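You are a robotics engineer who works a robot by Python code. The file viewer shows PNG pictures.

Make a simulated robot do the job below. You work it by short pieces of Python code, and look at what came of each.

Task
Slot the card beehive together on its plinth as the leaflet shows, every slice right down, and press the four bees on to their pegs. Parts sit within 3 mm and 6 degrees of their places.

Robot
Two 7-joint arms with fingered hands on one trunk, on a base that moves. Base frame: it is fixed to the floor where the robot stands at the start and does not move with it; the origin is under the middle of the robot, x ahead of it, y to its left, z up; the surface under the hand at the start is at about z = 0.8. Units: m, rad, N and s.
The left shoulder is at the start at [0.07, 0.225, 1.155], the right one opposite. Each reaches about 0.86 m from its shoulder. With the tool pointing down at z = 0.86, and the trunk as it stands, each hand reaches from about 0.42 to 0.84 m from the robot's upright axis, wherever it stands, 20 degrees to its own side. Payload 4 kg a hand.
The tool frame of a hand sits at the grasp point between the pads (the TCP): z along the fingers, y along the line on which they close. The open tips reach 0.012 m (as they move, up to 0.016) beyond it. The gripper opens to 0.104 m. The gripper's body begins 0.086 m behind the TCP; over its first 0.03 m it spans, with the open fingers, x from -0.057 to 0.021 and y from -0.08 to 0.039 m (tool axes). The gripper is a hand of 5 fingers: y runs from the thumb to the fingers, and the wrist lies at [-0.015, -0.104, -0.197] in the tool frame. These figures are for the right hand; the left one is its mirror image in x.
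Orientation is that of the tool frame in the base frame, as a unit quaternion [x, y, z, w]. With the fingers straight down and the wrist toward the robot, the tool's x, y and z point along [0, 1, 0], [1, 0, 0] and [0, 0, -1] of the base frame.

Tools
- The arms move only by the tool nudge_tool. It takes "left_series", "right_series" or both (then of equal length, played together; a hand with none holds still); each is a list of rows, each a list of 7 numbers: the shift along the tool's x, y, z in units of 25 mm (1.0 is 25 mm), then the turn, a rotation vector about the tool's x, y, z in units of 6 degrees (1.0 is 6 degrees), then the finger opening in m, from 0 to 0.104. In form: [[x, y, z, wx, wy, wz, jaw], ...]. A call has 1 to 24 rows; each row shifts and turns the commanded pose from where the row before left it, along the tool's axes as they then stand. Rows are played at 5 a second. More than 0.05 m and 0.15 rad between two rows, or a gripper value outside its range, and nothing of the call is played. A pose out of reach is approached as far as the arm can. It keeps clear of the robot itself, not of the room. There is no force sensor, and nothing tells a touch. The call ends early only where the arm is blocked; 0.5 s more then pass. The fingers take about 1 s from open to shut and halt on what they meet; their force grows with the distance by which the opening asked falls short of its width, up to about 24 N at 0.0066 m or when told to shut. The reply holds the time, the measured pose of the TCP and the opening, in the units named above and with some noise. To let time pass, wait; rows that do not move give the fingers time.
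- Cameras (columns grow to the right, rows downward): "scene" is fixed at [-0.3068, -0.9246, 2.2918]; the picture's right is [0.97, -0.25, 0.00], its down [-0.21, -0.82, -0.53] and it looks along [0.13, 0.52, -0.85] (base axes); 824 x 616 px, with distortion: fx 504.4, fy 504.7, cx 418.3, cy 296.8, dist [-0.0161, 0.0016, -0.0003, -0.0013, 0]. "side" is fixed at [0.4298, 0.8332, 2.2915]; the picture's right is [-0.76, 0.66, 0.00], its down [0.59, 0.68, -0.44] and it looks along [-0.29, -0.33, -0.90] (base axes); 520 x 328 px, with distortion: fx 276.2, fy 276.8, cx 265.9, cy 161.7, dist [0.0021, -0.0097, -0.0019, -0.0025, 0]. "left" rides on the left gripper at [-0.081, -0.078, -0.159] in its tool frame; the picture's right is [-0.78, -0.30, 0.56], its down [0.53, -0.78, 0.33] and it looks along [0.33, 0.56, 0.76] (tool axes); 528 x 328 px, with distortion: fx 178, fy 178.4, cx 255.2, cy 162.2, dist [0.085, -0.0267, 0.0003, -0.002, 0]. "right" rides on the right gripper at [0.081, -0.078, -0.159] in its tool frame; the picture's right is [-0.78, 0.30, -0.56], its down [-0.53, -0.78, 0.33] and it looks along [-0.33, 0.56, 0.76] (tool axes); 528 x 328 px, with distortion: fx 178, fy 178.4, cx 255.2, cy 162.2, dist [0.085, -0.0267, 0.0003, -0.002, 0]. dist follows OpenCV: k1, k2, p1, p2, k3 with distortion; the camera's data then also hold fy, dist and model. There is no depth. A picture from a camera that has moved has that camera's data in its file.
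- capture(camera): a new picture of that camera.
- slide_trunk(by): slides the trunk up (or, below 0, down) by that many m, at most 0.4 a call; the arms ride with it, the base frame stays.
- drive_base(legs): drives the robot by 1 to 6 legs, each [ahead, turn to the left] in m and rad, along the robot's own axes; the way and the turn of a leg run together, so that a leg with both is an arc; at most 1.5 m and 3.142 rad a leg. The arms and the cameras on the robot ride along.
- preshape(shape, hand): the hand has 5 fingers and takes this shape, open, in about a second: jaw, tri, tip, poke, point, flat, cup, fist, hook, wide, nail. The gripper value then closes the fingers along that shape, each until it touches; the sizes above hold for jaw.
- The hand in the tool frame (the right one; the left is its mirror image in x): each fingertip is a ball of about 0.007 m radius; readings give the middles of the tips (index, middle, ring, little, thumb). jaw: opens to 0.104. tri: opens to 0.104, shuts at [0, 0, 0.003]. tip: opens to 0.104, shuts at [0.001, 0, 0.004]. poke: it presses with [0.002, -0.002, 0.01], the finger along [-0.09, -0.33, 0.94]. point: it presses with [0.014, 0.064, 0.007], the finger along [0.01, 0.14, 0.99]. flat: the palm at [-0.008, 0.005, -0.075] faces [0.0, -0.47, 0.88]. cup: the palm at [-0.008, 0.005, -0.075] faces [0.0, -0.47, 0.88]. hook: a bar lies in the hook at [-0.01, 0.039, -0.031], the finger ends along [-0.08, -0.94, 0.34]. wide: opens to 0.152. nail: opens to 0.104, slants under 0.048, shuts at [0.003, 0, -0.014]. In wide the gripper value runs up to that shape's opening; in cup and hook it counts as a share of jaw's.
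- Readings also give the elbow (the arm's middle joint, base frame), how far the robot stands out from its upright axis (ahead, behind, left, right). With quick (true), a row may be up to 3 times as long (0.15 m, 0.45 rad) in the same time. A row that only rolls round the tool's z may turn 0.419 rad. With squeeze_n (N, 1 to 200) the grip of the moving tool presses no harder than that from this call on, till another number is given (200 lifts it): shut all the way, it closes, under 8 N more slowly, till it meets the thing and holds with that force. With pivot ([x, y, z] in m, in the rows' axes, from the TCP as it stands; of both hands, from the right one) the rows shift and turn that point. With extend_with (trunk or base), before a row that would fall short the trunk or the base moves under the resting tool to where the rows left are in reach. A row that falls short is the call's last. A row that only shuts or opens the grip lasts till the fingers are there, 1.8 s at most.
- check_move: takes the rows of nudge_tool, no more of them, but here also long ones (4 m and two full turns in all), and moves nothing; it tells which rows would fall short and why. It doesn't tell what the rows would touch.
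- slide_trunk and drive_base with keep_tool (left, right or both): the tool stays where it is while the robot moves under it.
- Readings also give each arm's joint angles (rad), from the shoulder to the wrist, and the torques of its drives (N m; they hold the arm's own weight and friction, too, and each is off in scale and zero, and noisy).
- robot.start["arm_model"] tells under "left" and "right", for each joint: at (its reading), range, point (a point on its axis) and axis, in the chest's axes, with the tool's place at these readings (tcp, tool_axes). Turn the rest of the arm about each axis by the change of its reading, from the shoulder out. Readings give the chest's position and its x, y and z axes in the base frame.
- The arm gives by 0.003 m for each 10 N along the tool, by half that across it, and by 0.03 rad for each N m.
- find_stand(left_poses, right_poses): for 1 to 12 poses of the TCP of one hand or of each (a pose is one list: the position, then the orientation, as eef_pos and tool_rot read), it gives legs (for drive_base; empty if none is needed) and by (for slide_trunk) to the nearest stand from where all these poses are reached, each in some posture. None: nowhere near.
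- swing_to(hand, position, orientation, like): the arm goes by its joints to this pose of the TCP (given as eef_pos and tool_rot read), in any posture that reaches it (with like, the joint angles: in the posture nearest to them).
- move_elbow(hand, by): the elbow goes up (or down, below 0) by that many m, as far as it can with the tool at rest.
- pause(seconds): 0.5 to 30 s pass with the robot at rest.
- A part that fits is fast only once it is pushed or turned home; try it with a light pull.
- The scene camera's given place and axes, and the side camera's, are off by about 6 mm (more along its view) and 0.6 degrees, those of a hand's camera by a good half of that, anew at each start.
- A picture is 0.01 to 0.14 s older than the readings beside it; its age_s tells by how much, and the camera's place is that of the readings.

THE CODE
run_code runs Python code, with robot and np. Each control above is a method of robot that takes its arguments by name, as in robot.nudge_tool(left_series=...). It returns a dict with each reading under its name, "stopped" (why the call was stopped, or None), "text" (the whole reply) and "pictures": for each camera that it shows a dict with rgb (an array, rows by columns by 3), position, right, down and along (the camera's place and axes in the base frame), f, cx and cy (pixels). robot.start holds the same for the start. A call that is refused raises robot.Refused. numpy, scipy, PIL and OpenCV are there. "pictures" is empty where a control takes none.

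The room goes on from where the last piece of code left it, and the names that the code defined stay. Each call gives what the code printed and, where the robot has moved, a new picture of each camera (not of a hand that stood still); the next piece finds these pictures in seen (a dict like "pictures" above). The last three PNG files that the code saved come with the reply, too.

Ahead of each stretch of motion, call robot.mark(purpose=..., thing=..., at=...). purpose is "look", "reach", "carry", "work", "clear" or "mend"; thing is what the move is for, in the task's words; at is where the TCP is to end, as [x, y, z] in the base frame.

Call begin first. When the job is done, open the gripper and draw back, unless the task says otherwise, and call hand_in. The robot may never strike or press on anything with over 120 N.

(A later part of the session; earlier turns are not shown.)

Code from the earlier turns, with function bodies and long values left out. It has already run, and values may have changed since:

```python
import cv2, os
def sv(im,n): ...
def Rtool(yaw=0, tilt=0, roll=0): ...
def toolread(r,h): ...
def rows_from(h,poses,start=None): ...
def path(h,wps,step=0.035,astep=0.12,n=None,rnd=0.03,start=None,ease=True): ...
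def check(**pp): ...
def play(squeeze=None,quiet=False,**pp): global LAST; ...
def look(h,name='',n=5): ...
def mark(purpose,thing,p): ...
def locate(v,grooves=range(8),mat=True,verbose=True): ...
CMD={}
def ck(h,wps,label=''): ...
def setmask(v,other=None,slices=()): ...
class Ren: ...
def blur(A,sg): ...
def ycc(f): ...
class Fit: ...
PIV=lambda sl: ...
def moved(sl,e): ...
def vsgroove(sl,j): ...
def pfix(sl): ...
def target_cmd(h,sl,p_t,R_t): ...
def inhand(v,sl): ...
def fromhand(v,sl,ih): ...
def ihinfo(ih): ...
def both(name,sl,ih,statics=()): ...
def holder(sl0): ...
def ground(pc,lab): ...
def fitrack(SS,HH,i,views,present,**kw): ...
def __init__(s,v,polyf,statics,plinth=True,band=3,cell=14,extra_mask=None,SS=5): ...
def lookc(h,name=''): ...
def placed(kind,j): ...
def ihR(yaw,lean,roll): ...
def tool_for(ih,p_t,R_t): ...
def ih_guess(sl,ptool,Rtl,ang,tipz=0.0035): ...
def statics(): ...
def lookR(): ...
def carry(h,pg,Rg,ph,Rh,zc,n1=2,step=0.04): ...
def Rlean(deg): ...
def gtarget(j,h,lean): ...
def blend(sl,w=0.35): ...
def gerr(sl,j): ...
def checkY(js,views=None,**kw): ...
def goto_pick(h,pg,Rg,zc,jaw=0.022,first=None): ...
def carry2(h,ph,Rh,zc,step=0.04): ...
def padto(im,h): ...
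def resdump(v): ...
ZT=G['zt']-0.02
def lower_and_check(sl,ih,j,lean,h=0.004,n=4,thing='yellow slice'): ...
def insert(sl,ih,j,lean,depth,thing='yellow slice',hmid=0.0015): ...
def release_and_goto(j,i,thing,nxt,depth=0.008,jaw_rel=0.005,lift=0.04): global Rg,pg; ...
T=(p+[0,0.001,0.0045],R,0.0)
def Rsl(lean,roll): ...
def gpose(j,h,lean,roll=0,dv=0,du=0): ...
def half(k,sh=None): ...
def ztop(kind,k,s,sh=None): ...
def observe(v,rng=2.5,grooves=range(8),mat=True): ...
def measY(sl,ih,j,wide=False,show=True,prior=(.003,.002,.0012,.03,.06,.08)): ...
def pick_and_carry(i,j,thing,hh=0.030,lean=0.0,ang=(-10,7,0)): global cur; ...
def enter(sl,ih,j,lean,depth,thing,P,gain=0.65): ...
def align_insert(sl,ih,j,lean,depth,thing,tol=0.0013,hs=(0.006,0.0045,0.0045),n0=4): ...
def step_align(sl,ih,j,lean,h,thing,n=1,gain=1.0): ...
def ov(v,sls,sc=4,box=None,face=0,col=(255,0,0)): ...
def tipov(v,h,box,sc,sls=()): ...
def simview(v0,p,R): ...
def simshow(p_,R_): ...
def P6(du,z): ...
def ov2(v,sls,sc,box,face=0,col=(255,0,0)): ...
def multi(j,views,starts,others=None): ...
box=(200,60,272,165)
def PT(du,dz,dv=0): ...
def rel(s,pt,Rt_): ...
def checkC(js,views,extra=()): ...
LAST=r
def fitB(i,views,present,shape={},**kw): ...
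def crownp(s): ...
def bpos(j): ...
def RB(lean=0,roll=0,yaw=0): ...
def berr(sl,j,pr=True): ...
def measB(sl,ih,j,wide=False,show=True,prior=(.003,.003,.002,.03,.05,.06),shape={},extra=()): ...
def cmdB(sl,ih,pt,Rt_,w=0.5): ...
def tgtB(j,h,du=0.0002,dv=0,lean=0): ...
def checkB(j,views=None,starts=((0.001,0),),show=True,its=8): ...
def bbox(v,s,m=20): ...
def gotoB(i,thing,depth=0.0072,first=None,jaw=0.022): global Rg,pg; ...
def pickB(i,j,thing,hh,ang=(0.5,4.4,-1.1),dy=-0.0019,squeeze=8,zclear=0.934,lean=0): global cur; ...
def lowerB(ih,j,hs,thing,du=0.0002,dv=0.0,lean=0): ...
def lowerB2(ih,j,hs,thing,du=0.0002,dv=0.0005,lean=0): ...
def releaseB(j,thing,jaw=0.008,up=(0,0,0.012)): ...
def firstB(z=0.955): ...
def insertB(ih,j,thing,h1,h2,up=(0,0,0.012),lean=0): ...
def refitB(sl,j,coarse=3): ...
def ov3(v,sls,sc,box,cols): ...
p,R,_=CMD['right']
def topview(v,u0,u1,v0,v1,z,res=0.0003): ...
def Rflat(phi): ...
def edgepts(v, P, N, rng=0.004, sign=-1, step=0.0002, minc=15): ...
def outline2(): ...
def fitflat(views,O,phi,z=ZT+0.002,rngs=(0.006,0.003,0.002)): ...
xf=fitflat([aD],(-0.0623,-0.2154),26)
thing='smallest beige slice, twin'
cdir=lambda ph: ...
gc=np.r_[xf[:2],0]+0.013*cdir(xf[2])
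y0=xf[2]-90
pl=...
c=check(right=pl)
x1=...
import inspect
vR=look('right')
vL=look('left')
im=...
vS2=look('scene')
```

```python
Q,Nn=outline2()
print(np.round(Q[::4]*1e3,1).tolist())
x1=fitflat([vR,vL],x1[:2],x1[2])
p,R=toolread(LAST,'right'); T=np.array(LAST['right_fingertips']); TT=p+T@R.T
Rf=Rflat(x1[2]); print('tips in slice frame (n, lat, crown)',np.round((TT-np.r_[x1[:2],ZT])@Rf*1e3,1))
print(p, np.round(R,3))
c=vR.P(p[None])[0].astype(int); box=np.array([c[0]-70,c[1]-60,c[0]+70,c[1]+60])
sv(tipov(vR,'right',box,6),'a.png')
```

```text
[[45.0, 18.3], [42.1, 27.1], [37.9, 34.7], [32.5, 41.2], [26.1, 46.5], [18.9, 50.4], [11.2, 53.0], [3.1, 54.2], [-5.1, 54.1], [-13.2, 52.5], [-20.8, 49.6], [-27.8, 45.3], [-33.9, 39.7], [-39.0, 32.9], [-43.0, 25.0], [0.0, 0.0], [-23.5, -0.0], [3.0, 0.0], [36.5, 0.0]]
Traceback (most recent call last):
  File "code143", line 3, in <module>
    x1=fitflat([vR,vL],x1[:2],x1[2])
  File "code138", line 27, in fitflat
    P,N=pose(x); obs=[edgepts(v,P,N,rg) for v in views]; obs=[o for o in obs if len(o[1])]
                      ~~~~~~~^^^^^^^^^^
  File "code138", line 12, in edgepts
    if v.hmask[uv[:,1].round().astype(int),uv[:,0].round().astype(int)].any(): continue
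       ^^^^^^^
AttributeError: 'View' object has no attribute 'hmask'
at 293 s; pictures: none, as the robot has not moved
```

```python
vR=lookc('right'); vL=lookc('left')
x1b=fitflat([vR],x1[:2],x1[2])
p,R=toolread(LAST,'right'); T=np.array(LAST['right_fingertips']); TT=p+T@R.T
Rf=Rflat(x1[2]); print('tips in slice frame (n, lat, crown)',np.round((TT-np.r_[x1[:2],ZT])@Rf*1e3,1))
print(p, np.round(R,3))
c=vR.P(p[None])[0].astype(int); box=np.array([c[0]-70,c[1]-60,c[0]+70,c[1]+60])
sv(tipov(vR,'right',box,6),'a.png')
```

```text
flat: base centre [ -62.7 -215.9] crown dir 24.4 n 65 rms 0.36
tips in slice frame (n, lat, crown) [[ 14.4  39.2  22.6]
 [ 14.3  40.3   7. ]
 [ 73.8  -5.1 -12.8]
 [ 81.1  -5.  -24.5]
 [ 15.6 -37.8  10.4]]
[-0.0508 -0.2108  0.8276] [[ 0.888  0.459  0.005]
 [ 0.459 -0.888 -0.002]
 [ 0.004  0.004 -1.   ]]
at 293 s; pictures: a.png
```

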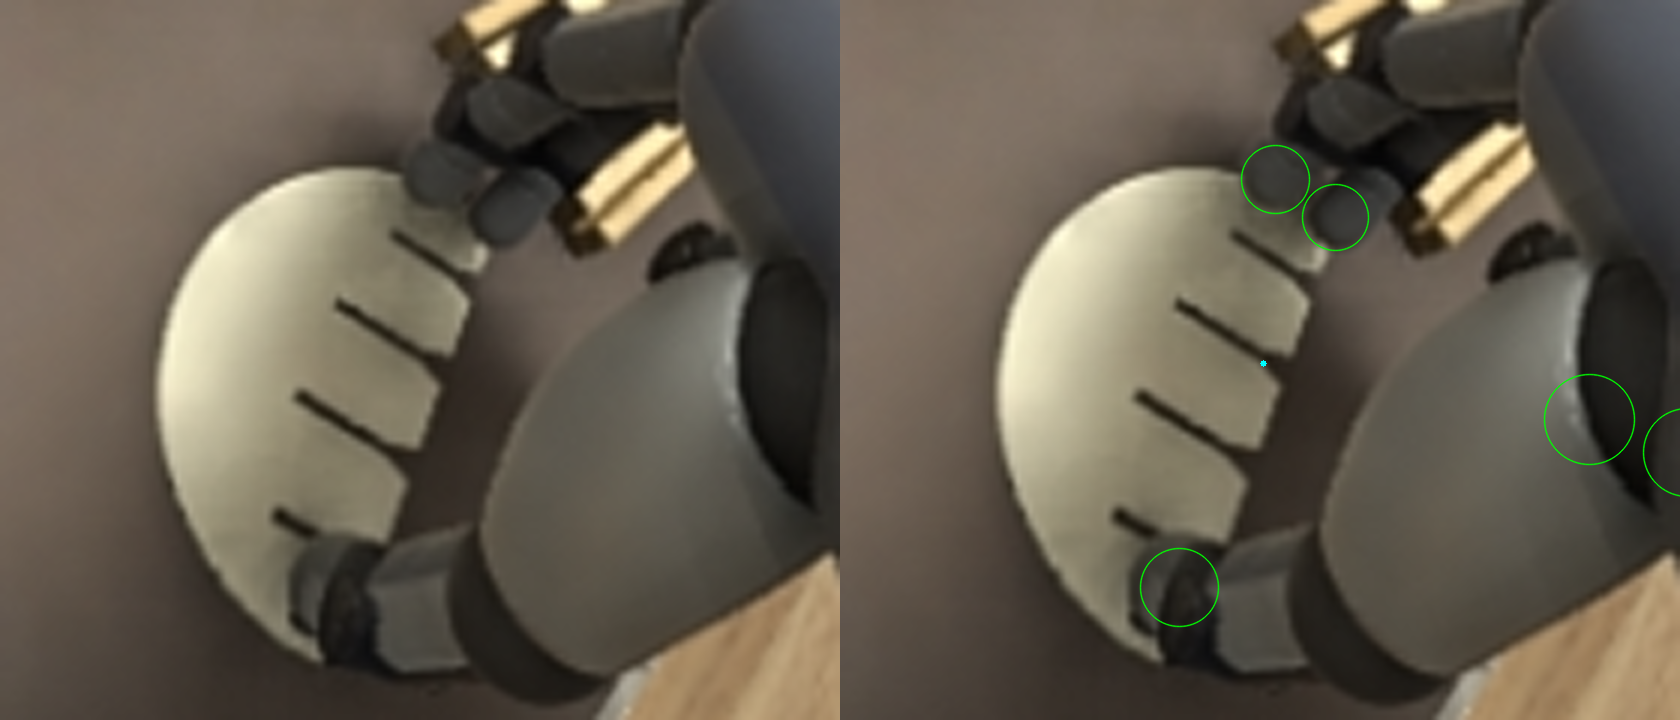

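```python
zp=0.8212
p0=np.array([-0.0498,-0.2106,zp]); pE=np.array([-0.070,-0.197,zp])
rows1=path('right',[(p0,Rtool(-62.9,-0.9),0.063)],n=2)
st=(p0,Rtool(-62.9,-0.9),0.063)
f=70/158
rows2=path('right',[(p0+(pE-p0)*f,Rtool(-62.9+70,-0.9),0.063)],astep=0.12,start=st)
ps=rows1+rows2
for q in ps: print(np.round(q[0],4), round(np.degrees(np.arctan2(q[1][1,1],q[1][0,1])),1), q[2])
print(check(right=ps))
```

```text
[-0.0498 -0.2106  0.8251] -62.9 0.063
[-0.0498 -0.2106  0.8212] -62.9 0.063
[-0.0503 -0.2103  0.8212] -59.3 0.063
[-0.051  -0.2098  0.8212] -53.4 0.063
[-0.0518 -0.2093  0.8212] -47.4 0.063
[-0.0526 -0.2087  0.8212] -41.4 0.063
[-0.0533 -0.2082  0.8212] -35.4 0.063
[-0.0541 -0.2077  0.8212] -29.4 0.063
[-0.0549 -0.2072  0.8212] -23.4 0.063
[-0.0556 -0.2067  0.8212] -17.4 0.063
[-0.0564 -0.2062  0.8212] -11.4 0.063
[-0.0572 -0.2057  0.8212] -5.4 0.063
[-0.0579 -0.2052  0.8212] 0.4 0.063
[-0.0584 -0.2048  0.8212] 4.7 0.063
[-0.0587 -0.2046  0.8212] 7.1 0.063
every row is in reach
right fingertips at the last pose, as now bent (base frame): [[0.374, -0.417, 0.817], [0.37, -0.434, 0.817], [0.32, -0.436, 0.875], [0.316, -0.446, 0.882], [0.298, -0.403, 0.816]]
{'stopped': None, 'text': 'every row is in reach\nright fingertips at the last pose, as now bent (base frame): [[0.374, -0.417, 0.817], [0.37, -0.434, 0.817], [0.32, -0.436, 0.875], [0.316, -0.446, 0.882], [0.298, -0.403, 0.816]]', 'every row is in reach': '', 'right fingertips at the last pose, as now bent (base frame)': [[0.374, -0.417, 0.817], [0.37, -0.434, 0.817], [0.32, -0.436, 0.875], [0.316, -0.446, 0.882], [0.298, -0.403, 0.816]], 'pictures': {}}
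at 293 s; pictures: scene, side
```

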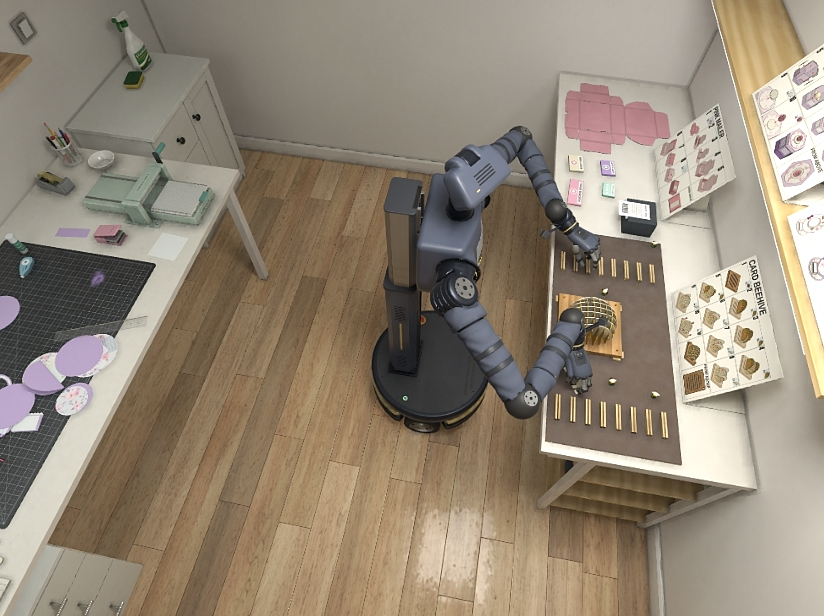

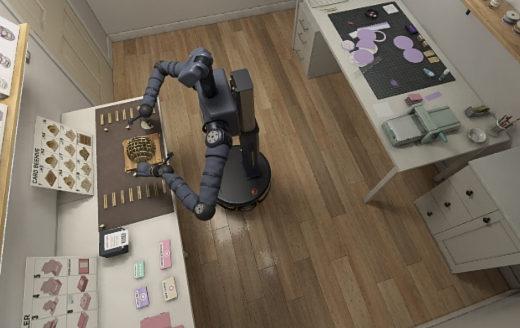

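```python
mark('mend',thing,ps[-1][0])
ps2=ps[:2]+[ps[1]]+ps[2:]
r=play(right=ps2)
print(np.round(LAST['right_joint torques'],2), LAST['right_fingertips'])
vR=lookc('right'); vL=lookc('left')
p,R=toolread(LAST,'right'); print(p, np.degrees(np.arctan2(R[1,1],R[0,1])))
c=vR.P(p[None])[0].astype(int); box=np.array([c[0]-70,c[1]-60,c[0]+70,c[1]+60])
sv(tipov(vR,'right',box,6),'a.png')
```

```text
t 297.0 stopped None
right [-0.0587 -0.206   0.823 ] yaw 7.42 tilt -1.03 roll -0.34 gap 0.0622 q [ 1.11  1.18 -1.54  2.17  0.58 -1.    1.15] tq [13.1, 3.8, 3.66, 2.42, -0.09, 0.41, -0.06]
   err mm [ 0.1 -1.4  1.8] deg [-0.32 -0.17  0.32]
[13.1   3.8   3.66  2.42 -0.09  0.41 -0.06] [[0.0083, 0.0382, 0.0048], [-0.0087, 0.0393, 0.0036], [-0.0248, -0.0075, -0.0549], [-0.0364, -0.0079, -0.0623], [-0.0003, -0.0393, 0.0032]]
[-0.0587 -0.206   0.823 ] 7.4221366289694695
at 297 s; pictures: scene, right, side, a.png
```

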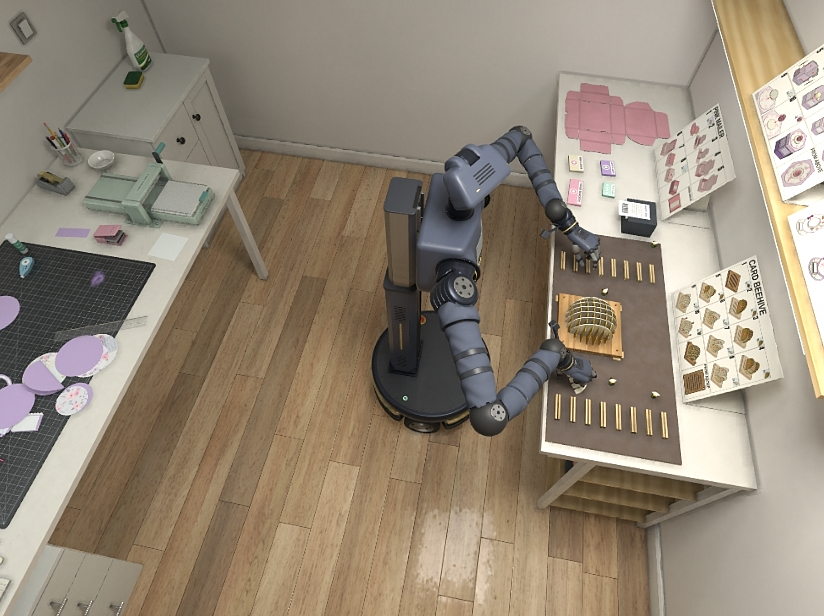

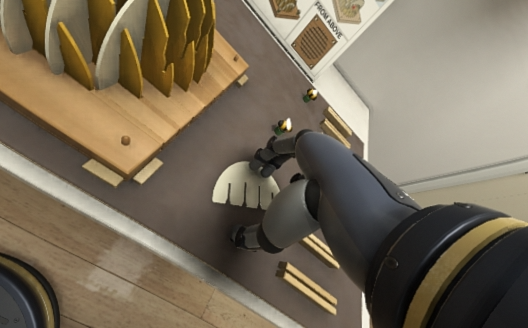

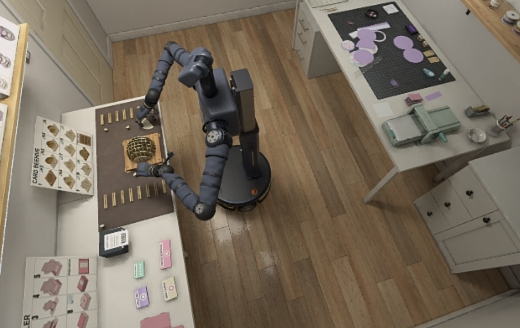

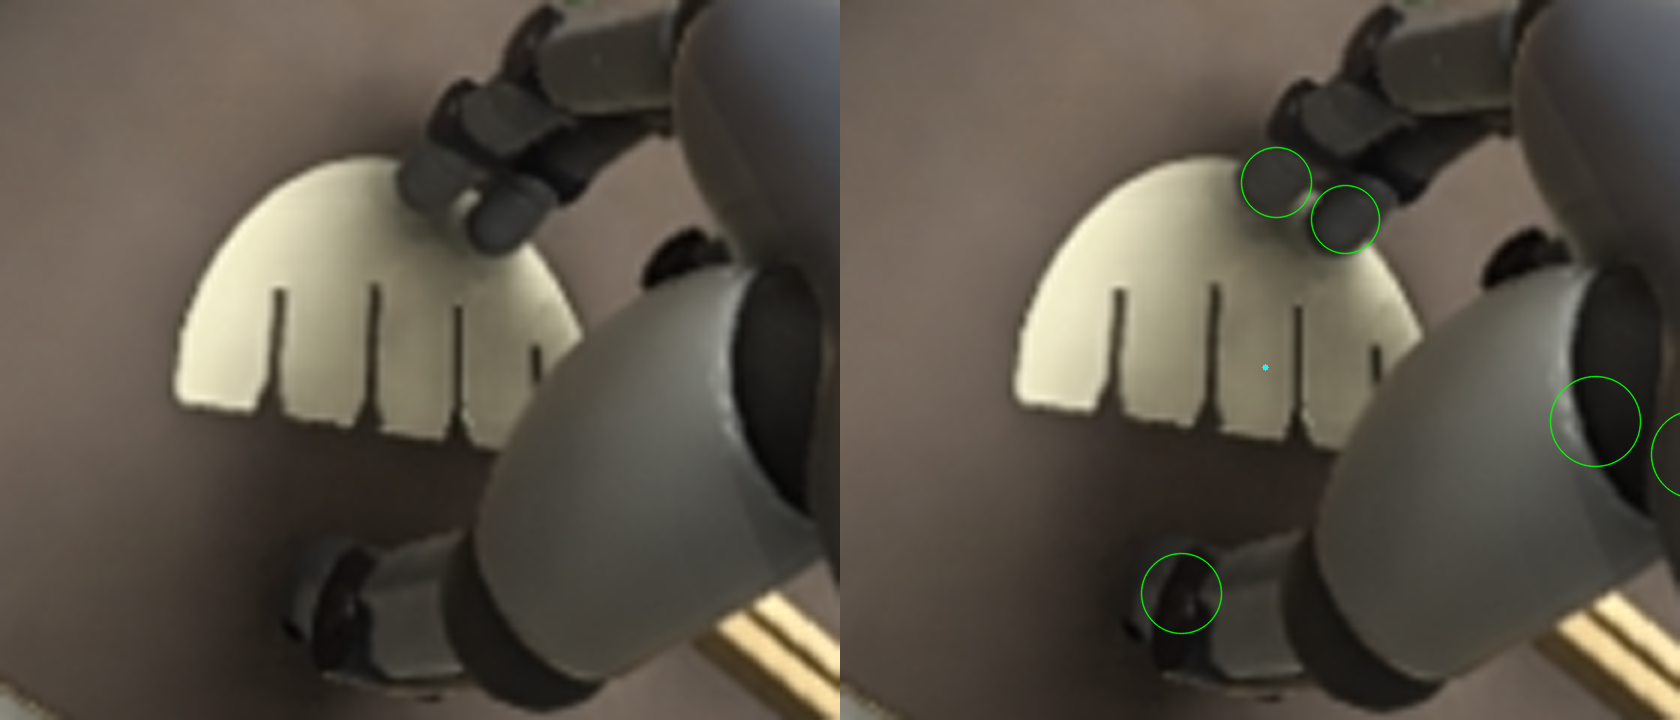

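```python
x2=fitflat([vR],x1[:2],x1[2],rngs=(0.008,0.005,0.003,0.002))
x2l=fitflat([vL],x2[:2],x2[2],rngs=(0.005,0.003,0.002))
T=np.array(LAST['right_fingertips']); TT=p+T@R.T
Rf=Rflat(x2[2]); print('tips in slice frame (n, lat, crown)',np.round((TT-np.r_[x2[:2],ZT])@Rf*1e3,1))
def flatov(v,x,box,sc,z=ZT+0.0024):
    raw,im=ov(v,[],sc,box=box)
    L=half(3); th=np.linspace(0,np.pi,80); y=L*np.cos(th); zz=ztop('B',3,y)
    P=np.vstack([[L,0],np.c_[y,zz],[-L,0],[L,0]]); Rf=Rflat(x[2]); P=np.r_[x[:2],z]+P@Rf[:,1:].T
    uv=(v.P(P)-box[:2]+0.5)*sc-0.5
    cv2.polylines(im,[(uv*16).round().astype(np.int32)],False,(255,0,0),1,cv2.LINE_AA,4)
    return np.hstack([raw,im])
sv(flatov(vR,x2,box,6),'a.png')
c=vL.P(np.r_[x2[:2],ZT][None])[0].astype(int); bl=np.array([c[0]-45,max(c[1]-35,0),c[0]+35,c[1]+30])
sv(flatov(vL,x2,bl,10),'b.png')
```

```text
flat: base centre [ -64.3 -215.5] crown dir 26.3 n 42 rms 0.37
flat: base centre [ -63.2 -211.7] crown dir 26.3 n 49 rms 0.50
tips in slice frame (n, lat, crown) [[ 10.2  -1.5  48.1]
 [ 11.5  14.9  43.6]
 [ 69.3  14.3  -6.7]
 [ 76.7  25.1 -11. ]
 [ 10.5 -18.5 -28. ]]
at 297 s; pictures: a.png, b.png
```

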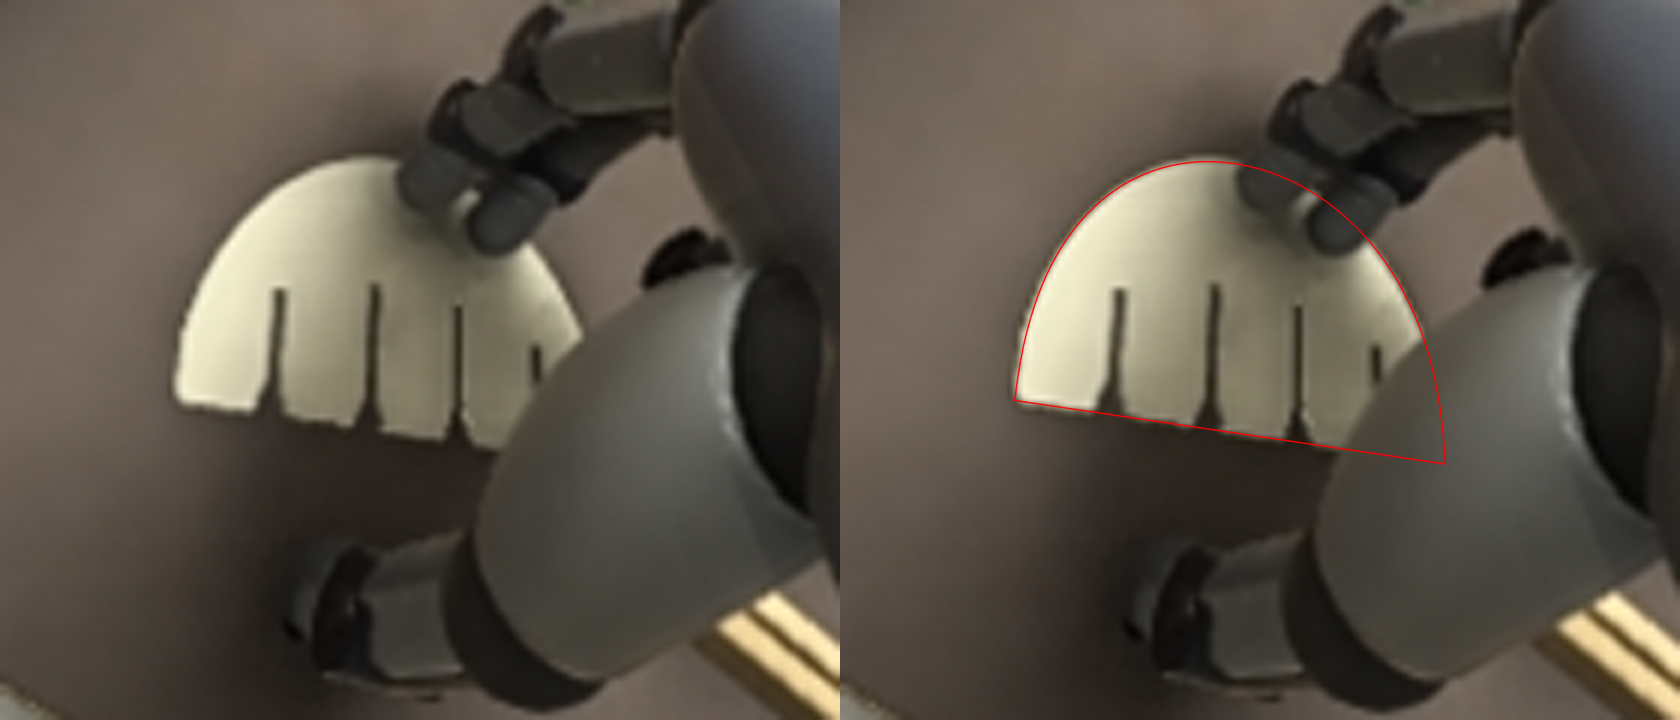

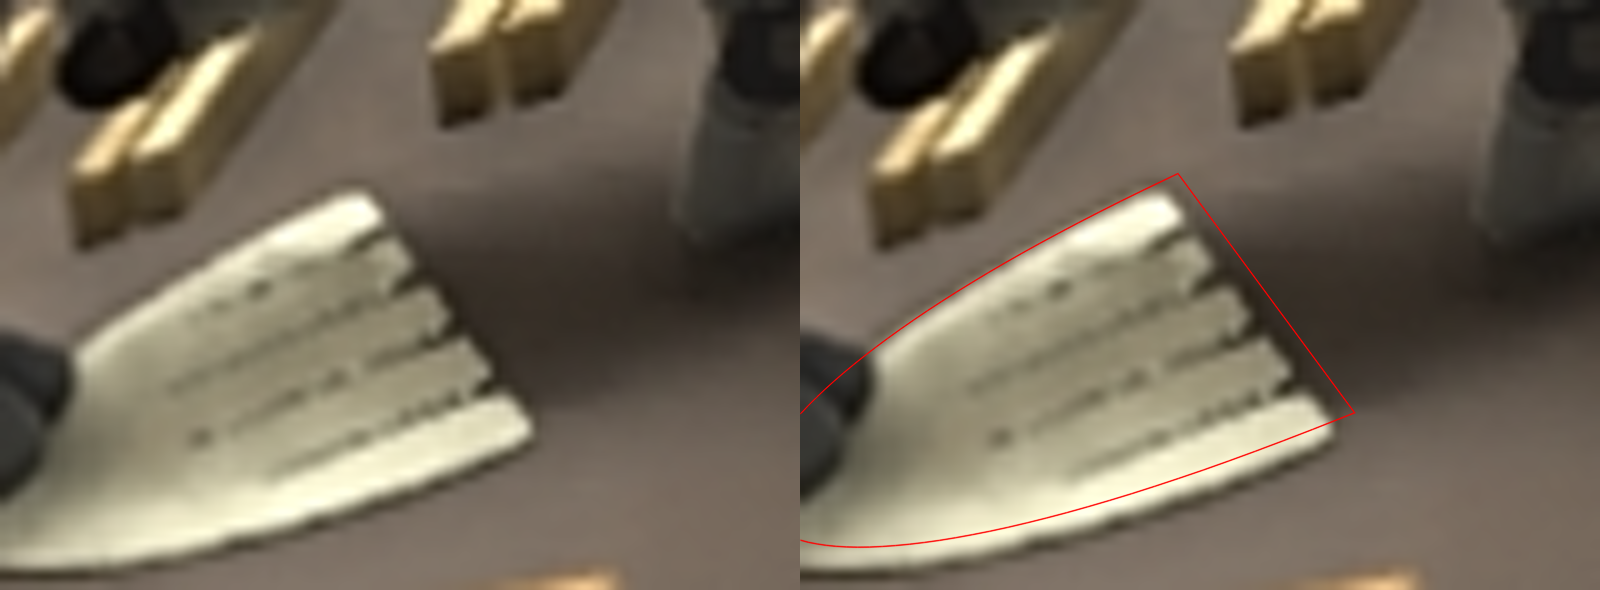

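```python
pc=np.array([-0.06,-0.20,0.821])
ck('right',[(pc,Rtool(y)) for y in range(26,200,12)],'ccw')
r=robot.check_move(right_series=rows_from('right',[(pc,Rtool(y),0.05) for y in range(26,200,12)])); print(r['text'])
r=robot.check_move(right_series=rows_from('right',[(pc,Rtool(y),0.05) for y in range(26,-180,-12)])); print(r['text'])
print(LAST['right joints allow a turn about the tool\'s z of'])
print(robot.start['arm_model']['right'])
L=half(3); print(L, [ (round(y*1e3,1), round(float(ztop('B',3,np.array([y]))[0])*1e3,1)) for y in [0.04,0.043,0.045,0.046,0.0465,0.0468]])
```

```text
ccw | every row is in reach
every row is in reach
right fingertips at the last pose, as now bent (base frame): [[0.297, -0.412, 0.816], [0.299, -0.394, 0.816], [0.347, -0.386, 0.875], [0.35, -0.376, 0.882], [0.374, -0.417, 0.817]]
right hand would fall short: row 13, 14, 15, 16, 17, 18 (row 13: joint 6, 7 at its end (1 is at the shoulder); short by 0.003 m and 0.14 rad; another posture of the arm reaches the last pose; with extend_with the robot looks for a place from which the rows are in reach)
right fingertips at the last pose, as now bent (base frame): [[0.297, -0.404, 0.816], [0.303, -0.387, 0.816], [0.352, -0.389, 0.875], [0.357, -0.379, 0.882], [0.372, -0.425, 0.817]]
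[1.92, -3.84]
{'at': [0.14661, 1.33238, 0.72571, 1.96315, 1.45473, -1.84603, 0.23806], 'range': [[-1.15192, 2.96706], [-0.40143, 2.56563], [-2.56563, 2.56563], [0.03491, 2.51327], [-2.86234, 2.86234], [-2.00713, 2.00713], [-3.00197, 3.00197]], 'point': [[0.0698, -0.1548, 0.0001], [0.0698, -0.2248, 0.0001], [0.0732, -0.321, -0.023], [0.0941, -0.5486, -0.062], [0.1576, -0.5452, 0.0168], [0.2805, -0.4974, 0.1812], [0.3136, -0.4974, 0.1373]], 'axis': [[0.0, -1.0, 0.0002], [-0.9892, 0.0, -0.1463], [0.0346, -0.9717, -0.2335], [-0.7629, -0.1766, 0.6219], [0.5833, 0.2269, 0.7799], [0.1886, -0.9718, 0.1416], [0.6018, 0.0004, -0.7986]], 'slides': [False, False, False, False, False, False, False], 'tcp': [0.385, -0.4823, -0.016], 'tool_axes': [[-0.0003, 1.0, 0.0003], [1.0, 0.0003, 0.0], [0.0, 0.0003, -1.0]]}
0.04686928091912537 [(40.0, 31.3), (43.0, 24.9), (45.0, 18.4), (46.0, 13.4), (46.5, 9.4), (46.8, 4.8)]
at 297 s; pictures: scene, side
```

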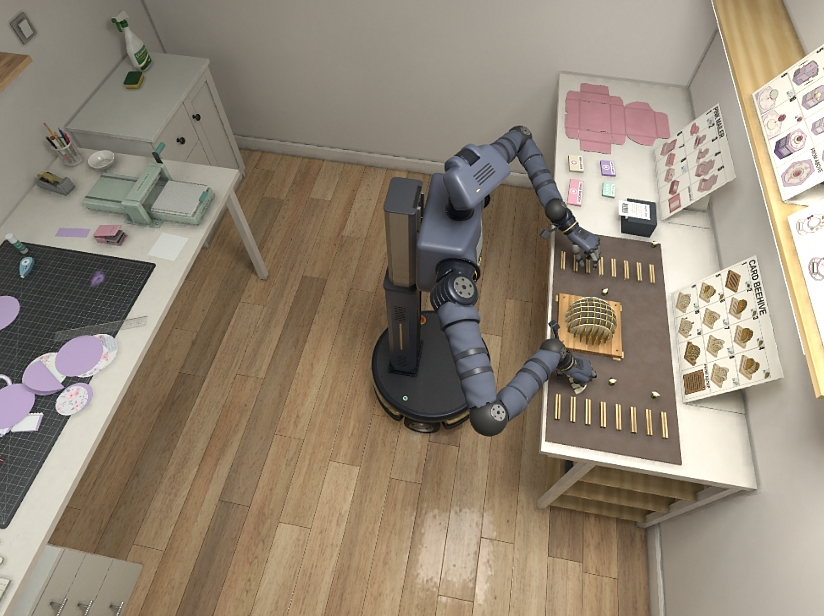

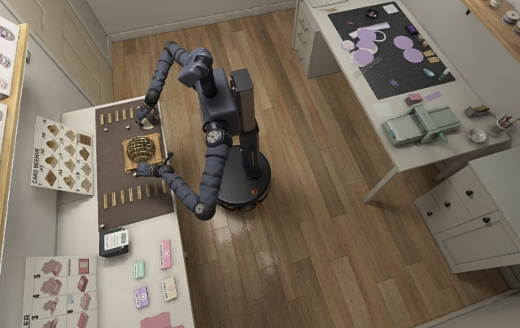

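```python
pc=np.r_[x2[:2],0]+0.0268*cdir(x2[2]); pc[2]=0.8262
mark('mend',thing,pc)
p,R,_=CMD['right']
ps=path('right',[(p+[0.001,0,0.006],R,0.063),(pc+[0,0,0.001],Rtool(x2[2],-1.2),0.063),(pc,Rtool(x2[2],-1.2),0.063)],step=0.008,rnd=0.003)
for q in ps: print(np.round(q[0],4), round(np.degrees(np.arctan2(q[1][1,1],q[1][0,1])),1), q[2])
r=play(right=ps)
print(LAST['right_fingertips'])
vR=lookc('right')
x2=fitflat([vR],x2[:2],x2[2],rngs=(0.005,0.003,0.002))
def tipsflat(x):
    p,R=toolread(LAST,'right'); T=np.array(LAST['right_fingertips'])[[0,1,4]]; TT=p+T@R.T
    print('tips in slice frame (n, lat, crown)',np.round((TT-np.r_[x[:2],ZT])@Rflat(x[2])*1e3,1).tolist())
tipsflat(x2)
p,R=toolread(LAST,'right'); c=vR.P(p[None])[0].astype(int); box=np.array([c[0]-70,c[1]-60,c[0]+70,c[1]+60])
sv(flatov(vR,x2,box,6),'a.png')
```

```text
[-0.0575 -0.2046  0.8261] 7.1 0.063
[-0.0531 -0.2043  0.8272] 12.2 0.063
[-0.0479 -0.204   0.8272] 17.9 0.063
[-0.0428 -0.2038  0.8272] 23.5 0.063
[-0.0402 -0.2036  0.8262] 26.3 0.063
t 298.4 stopped None
right [-0.0407 -0.2049  0.8272] yaw 26.43 tilt -1.22 roll 0.06 gap 0.0624 q [ 1.24  1.2  -1.63  2.05  0.89 -0.73  0.66] tq [15.96, 2.63, 4.54, 1.74, -0.42, 0.58, 0.05]
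   err mm [-0.4 -1.2  1. ] deg [0.06 0.01 0.12]
[[0.0083, 0.0382, 0.0048], [-0.0087, 0.0393, 0.0036], [-0.0248, -0.0075, -0.0549], [-0.0364, -0.0079, -0.0623], [-0.0003, -0.0393, 0.0032]]
flat: base centre [ -62.9 -216. ] crown dir 28.2 n 55 rms 0.32
tips in slice frame (n, lat, crown) [[14.6, -6.4, 63.4], [15.8, 10.6, 63.9], [14.5, -0.2, -14.4]]
at 298 s; pictures: scene, right, side, a.png
```

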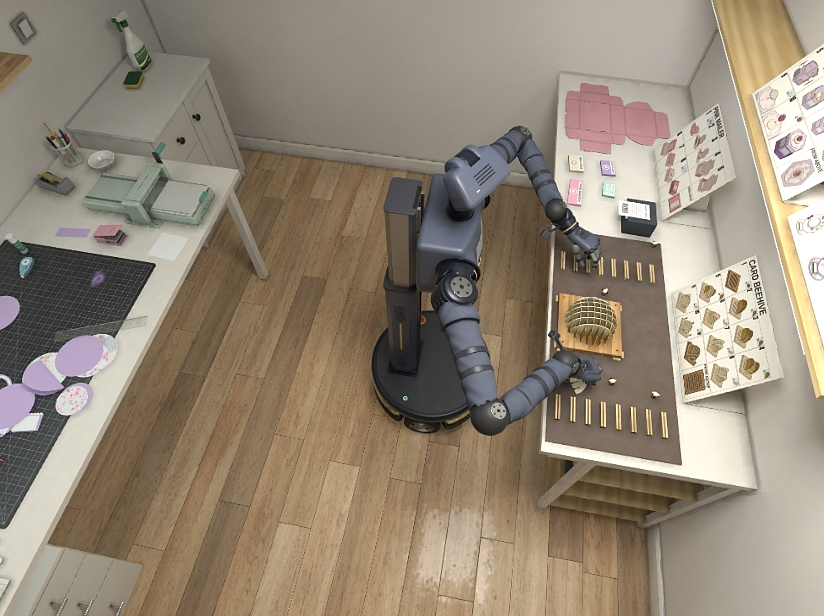

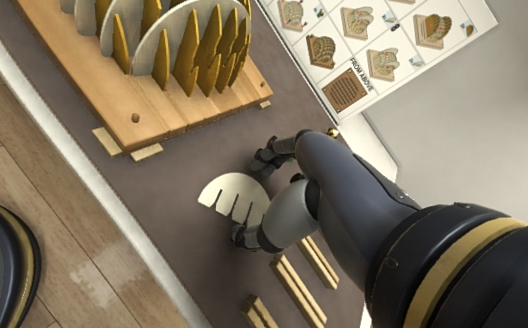

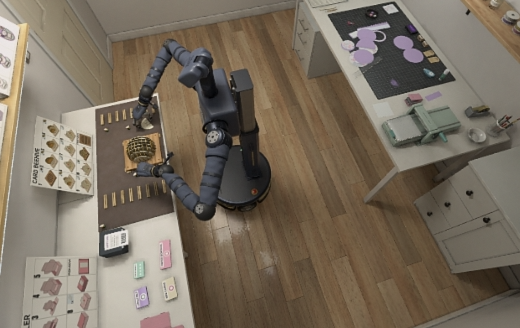

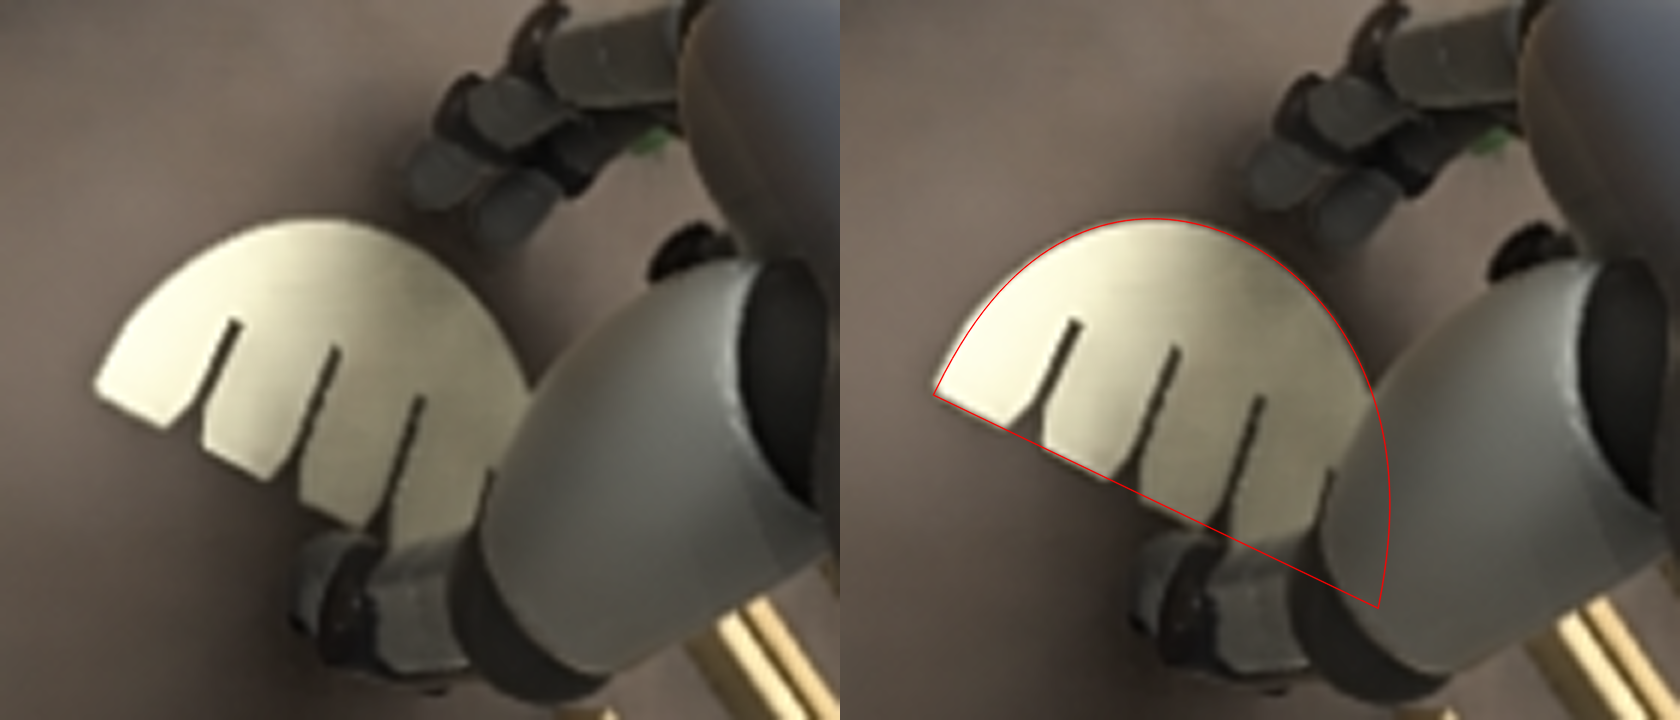

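```python
p,R,_=CMD['right']
pn=p+0.002*cdir(28)+0.0005*cdir(118); pn[2]=0.8183
mark('mend',thing,pn)
ps=path('right',[(pn,Rtool(28,-1.2),0.063)],n=3)
r=play(right=ps)
print(LAST['right_fingertips'])
tipsflat(x2)
vR=lookc('right'); vL=lookc('left')
p,R=toolread(LAST,'right'); c=vR.P(p[None])[0].astype(int); box=np.array([c[0]-70,c[1]-60,c[0]+70,c[1]+60])
sv(flatov(vR,x2,box,6),'a.png')
c=vL.P(np.r_[x2[:2],ZT][None])[0].astype(int); bl=np.array([c[0]-55,max(c[1]-35,0),c[0]+35,c[1]+30])
sv(flatov(vL,x2,bl,10),'b.png')
```

```text
t 299.3 stopped None
right [-0.0403 -0.2009  0.8203] yaw 27.81 tilt -1.30 roll -0.04 gap 0.0624 q [ 1.24  1.19 -1.64  2.03  0.9  -0.7   0.63] tq [13.78, 2.04, 3.05, 0.87, -0.13, 0.31, -0.09]
   err mm [-1.6  1.4  2. ] deg [ 0.01 -0.11 -0.19]
[[0.0083, 0.0382, 0.0048], [-0.0087, 0.0393, 0.0036], [-0.0248, -0.0075, -0.0549], [-0.0364, -0.0079, -0.0623], [0.0001, -0.0395, 0.0028]]
tips in slice frame (n, lat, crown) [[7.7, -10.7, 65.5], [9.0, 6.3, 66.4], [8.0, -3.0, -12.3]]
at 299 s; pictures: scene, right, side, a.png, b.png
```

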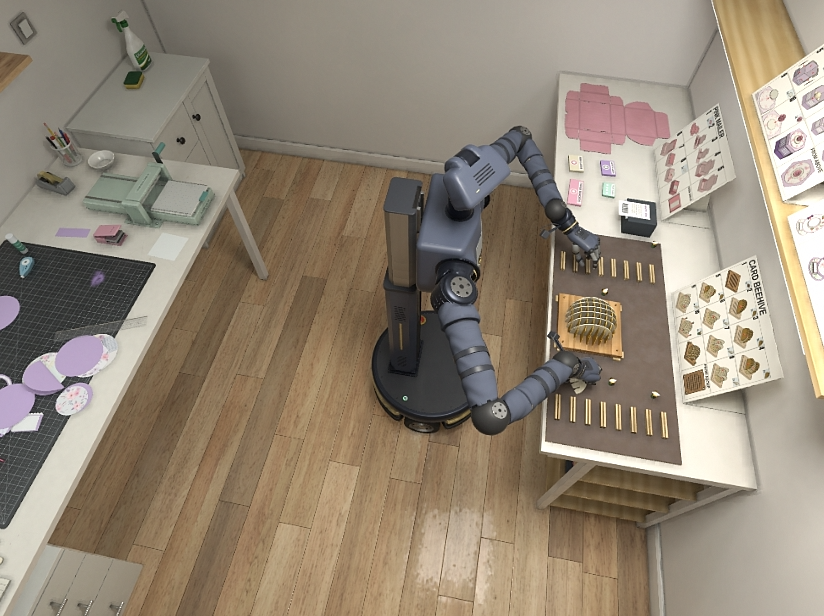

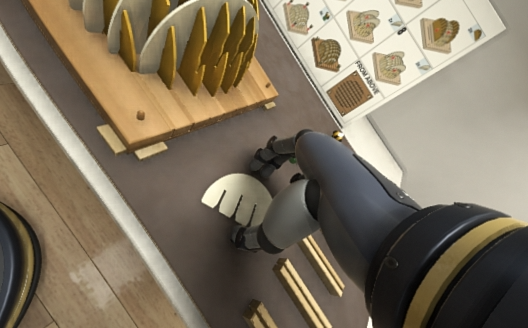

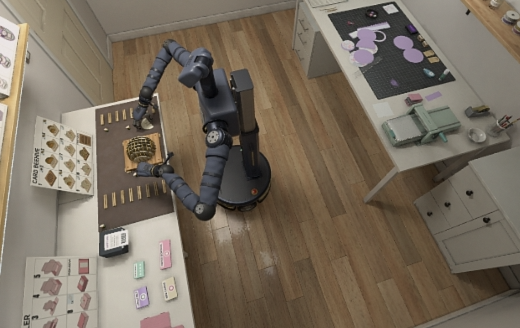

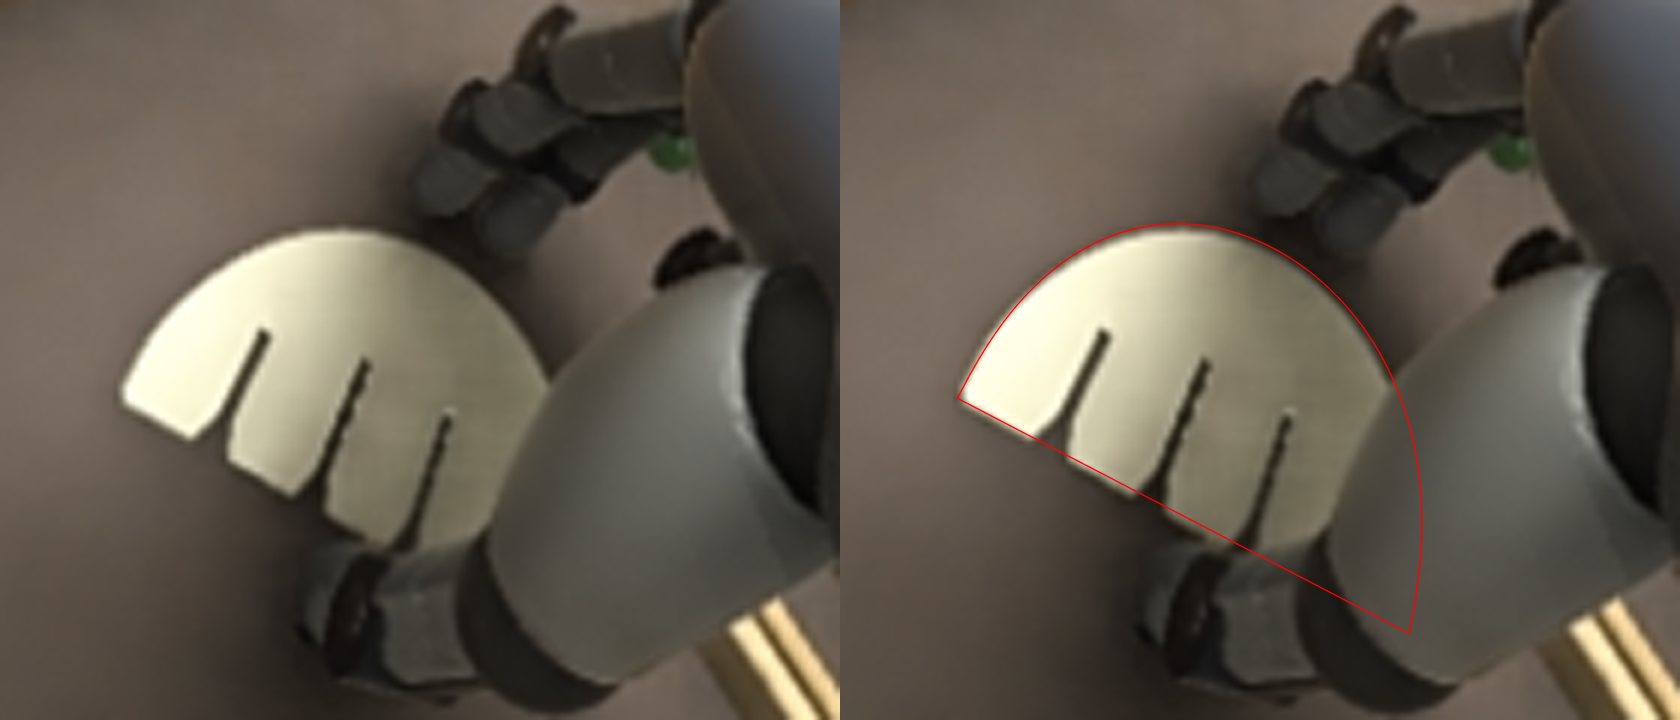

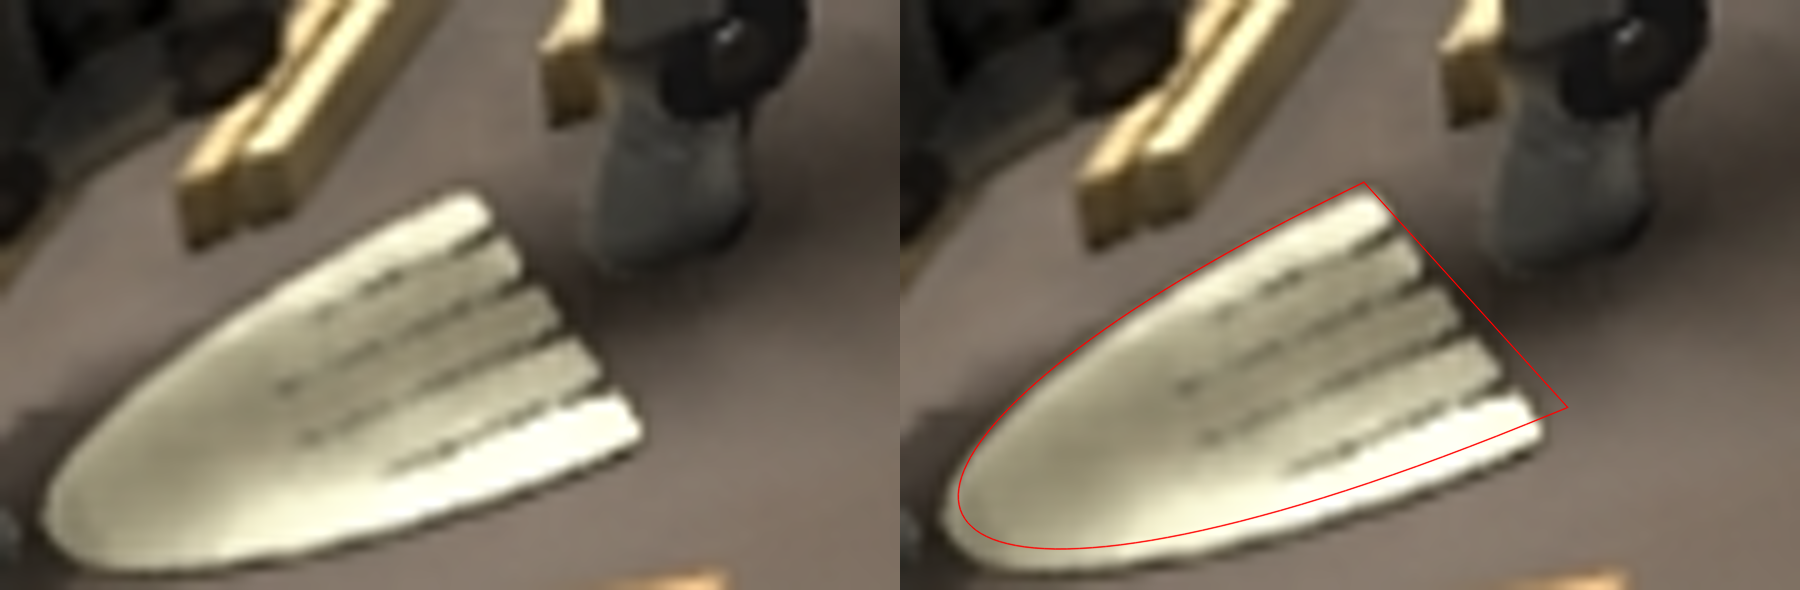

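```python
p,R,_=CMD['right']
mark('mend',thing,p)
r=play(right=[(p+[0,0,0.0004],R,0.055),(p+[0,0,0.0006],R,0.050),(p+[0,0,0.0006],R,0.046)],squeeze=4)
print(LAST['right_fingertips'])
vR=lookc('right'); vL=lookc('left')
x3=fitflat([vR],x2[:2],x2[2],rngs=(0.005,0.003,0.002))
tipsflat(x3)
p,R=toolread(LAST,'right'); c=vR.P(p[None])[0].astype(int); box=np.array([c[0]-70,c[1]-60,c[0]+70,c[1]+60])
sv(flatov(vR,x3,box,6),'a.png')
sv(flatov(vL,x3,bl,10),'b.png')
```

```text
t 301.8 stopped None
right [-0.0405 -0.2011  0.8204] yaw 27.81 tilt -1.14 roll 0.12 gap 0.048 q [ 1.24  1.19 -1.64  2.03  0.9  -0.71  0.62] tq [13.63, 2.6, 4.32, 0.74, -0.51, 0.51, 0.0]
   err mm [-1.8  1.2  1.5] deg [ 0.08  0.11 -0.19]
[[0.0074, 0.0303, 0.0036], [-0.0084, 0.03, 0.0028], [-0.0249, -0.0065, -0.0572], [-0.0371, -0.0084, -0.0643], [0.0005, -0.0336, 0.0031]]
flat: base centre [ -64.3 -216.6] crown dir 26.8 n 36 rms 0.21
tips in slice frame (n, lat, crown) [[8.8, -11.1, 58.5], [9.6, 4.7, 58.4], [8.0, -3.1, -5.3]]
at 302 s; pictures: scene, right, side, a.png, b.png
```

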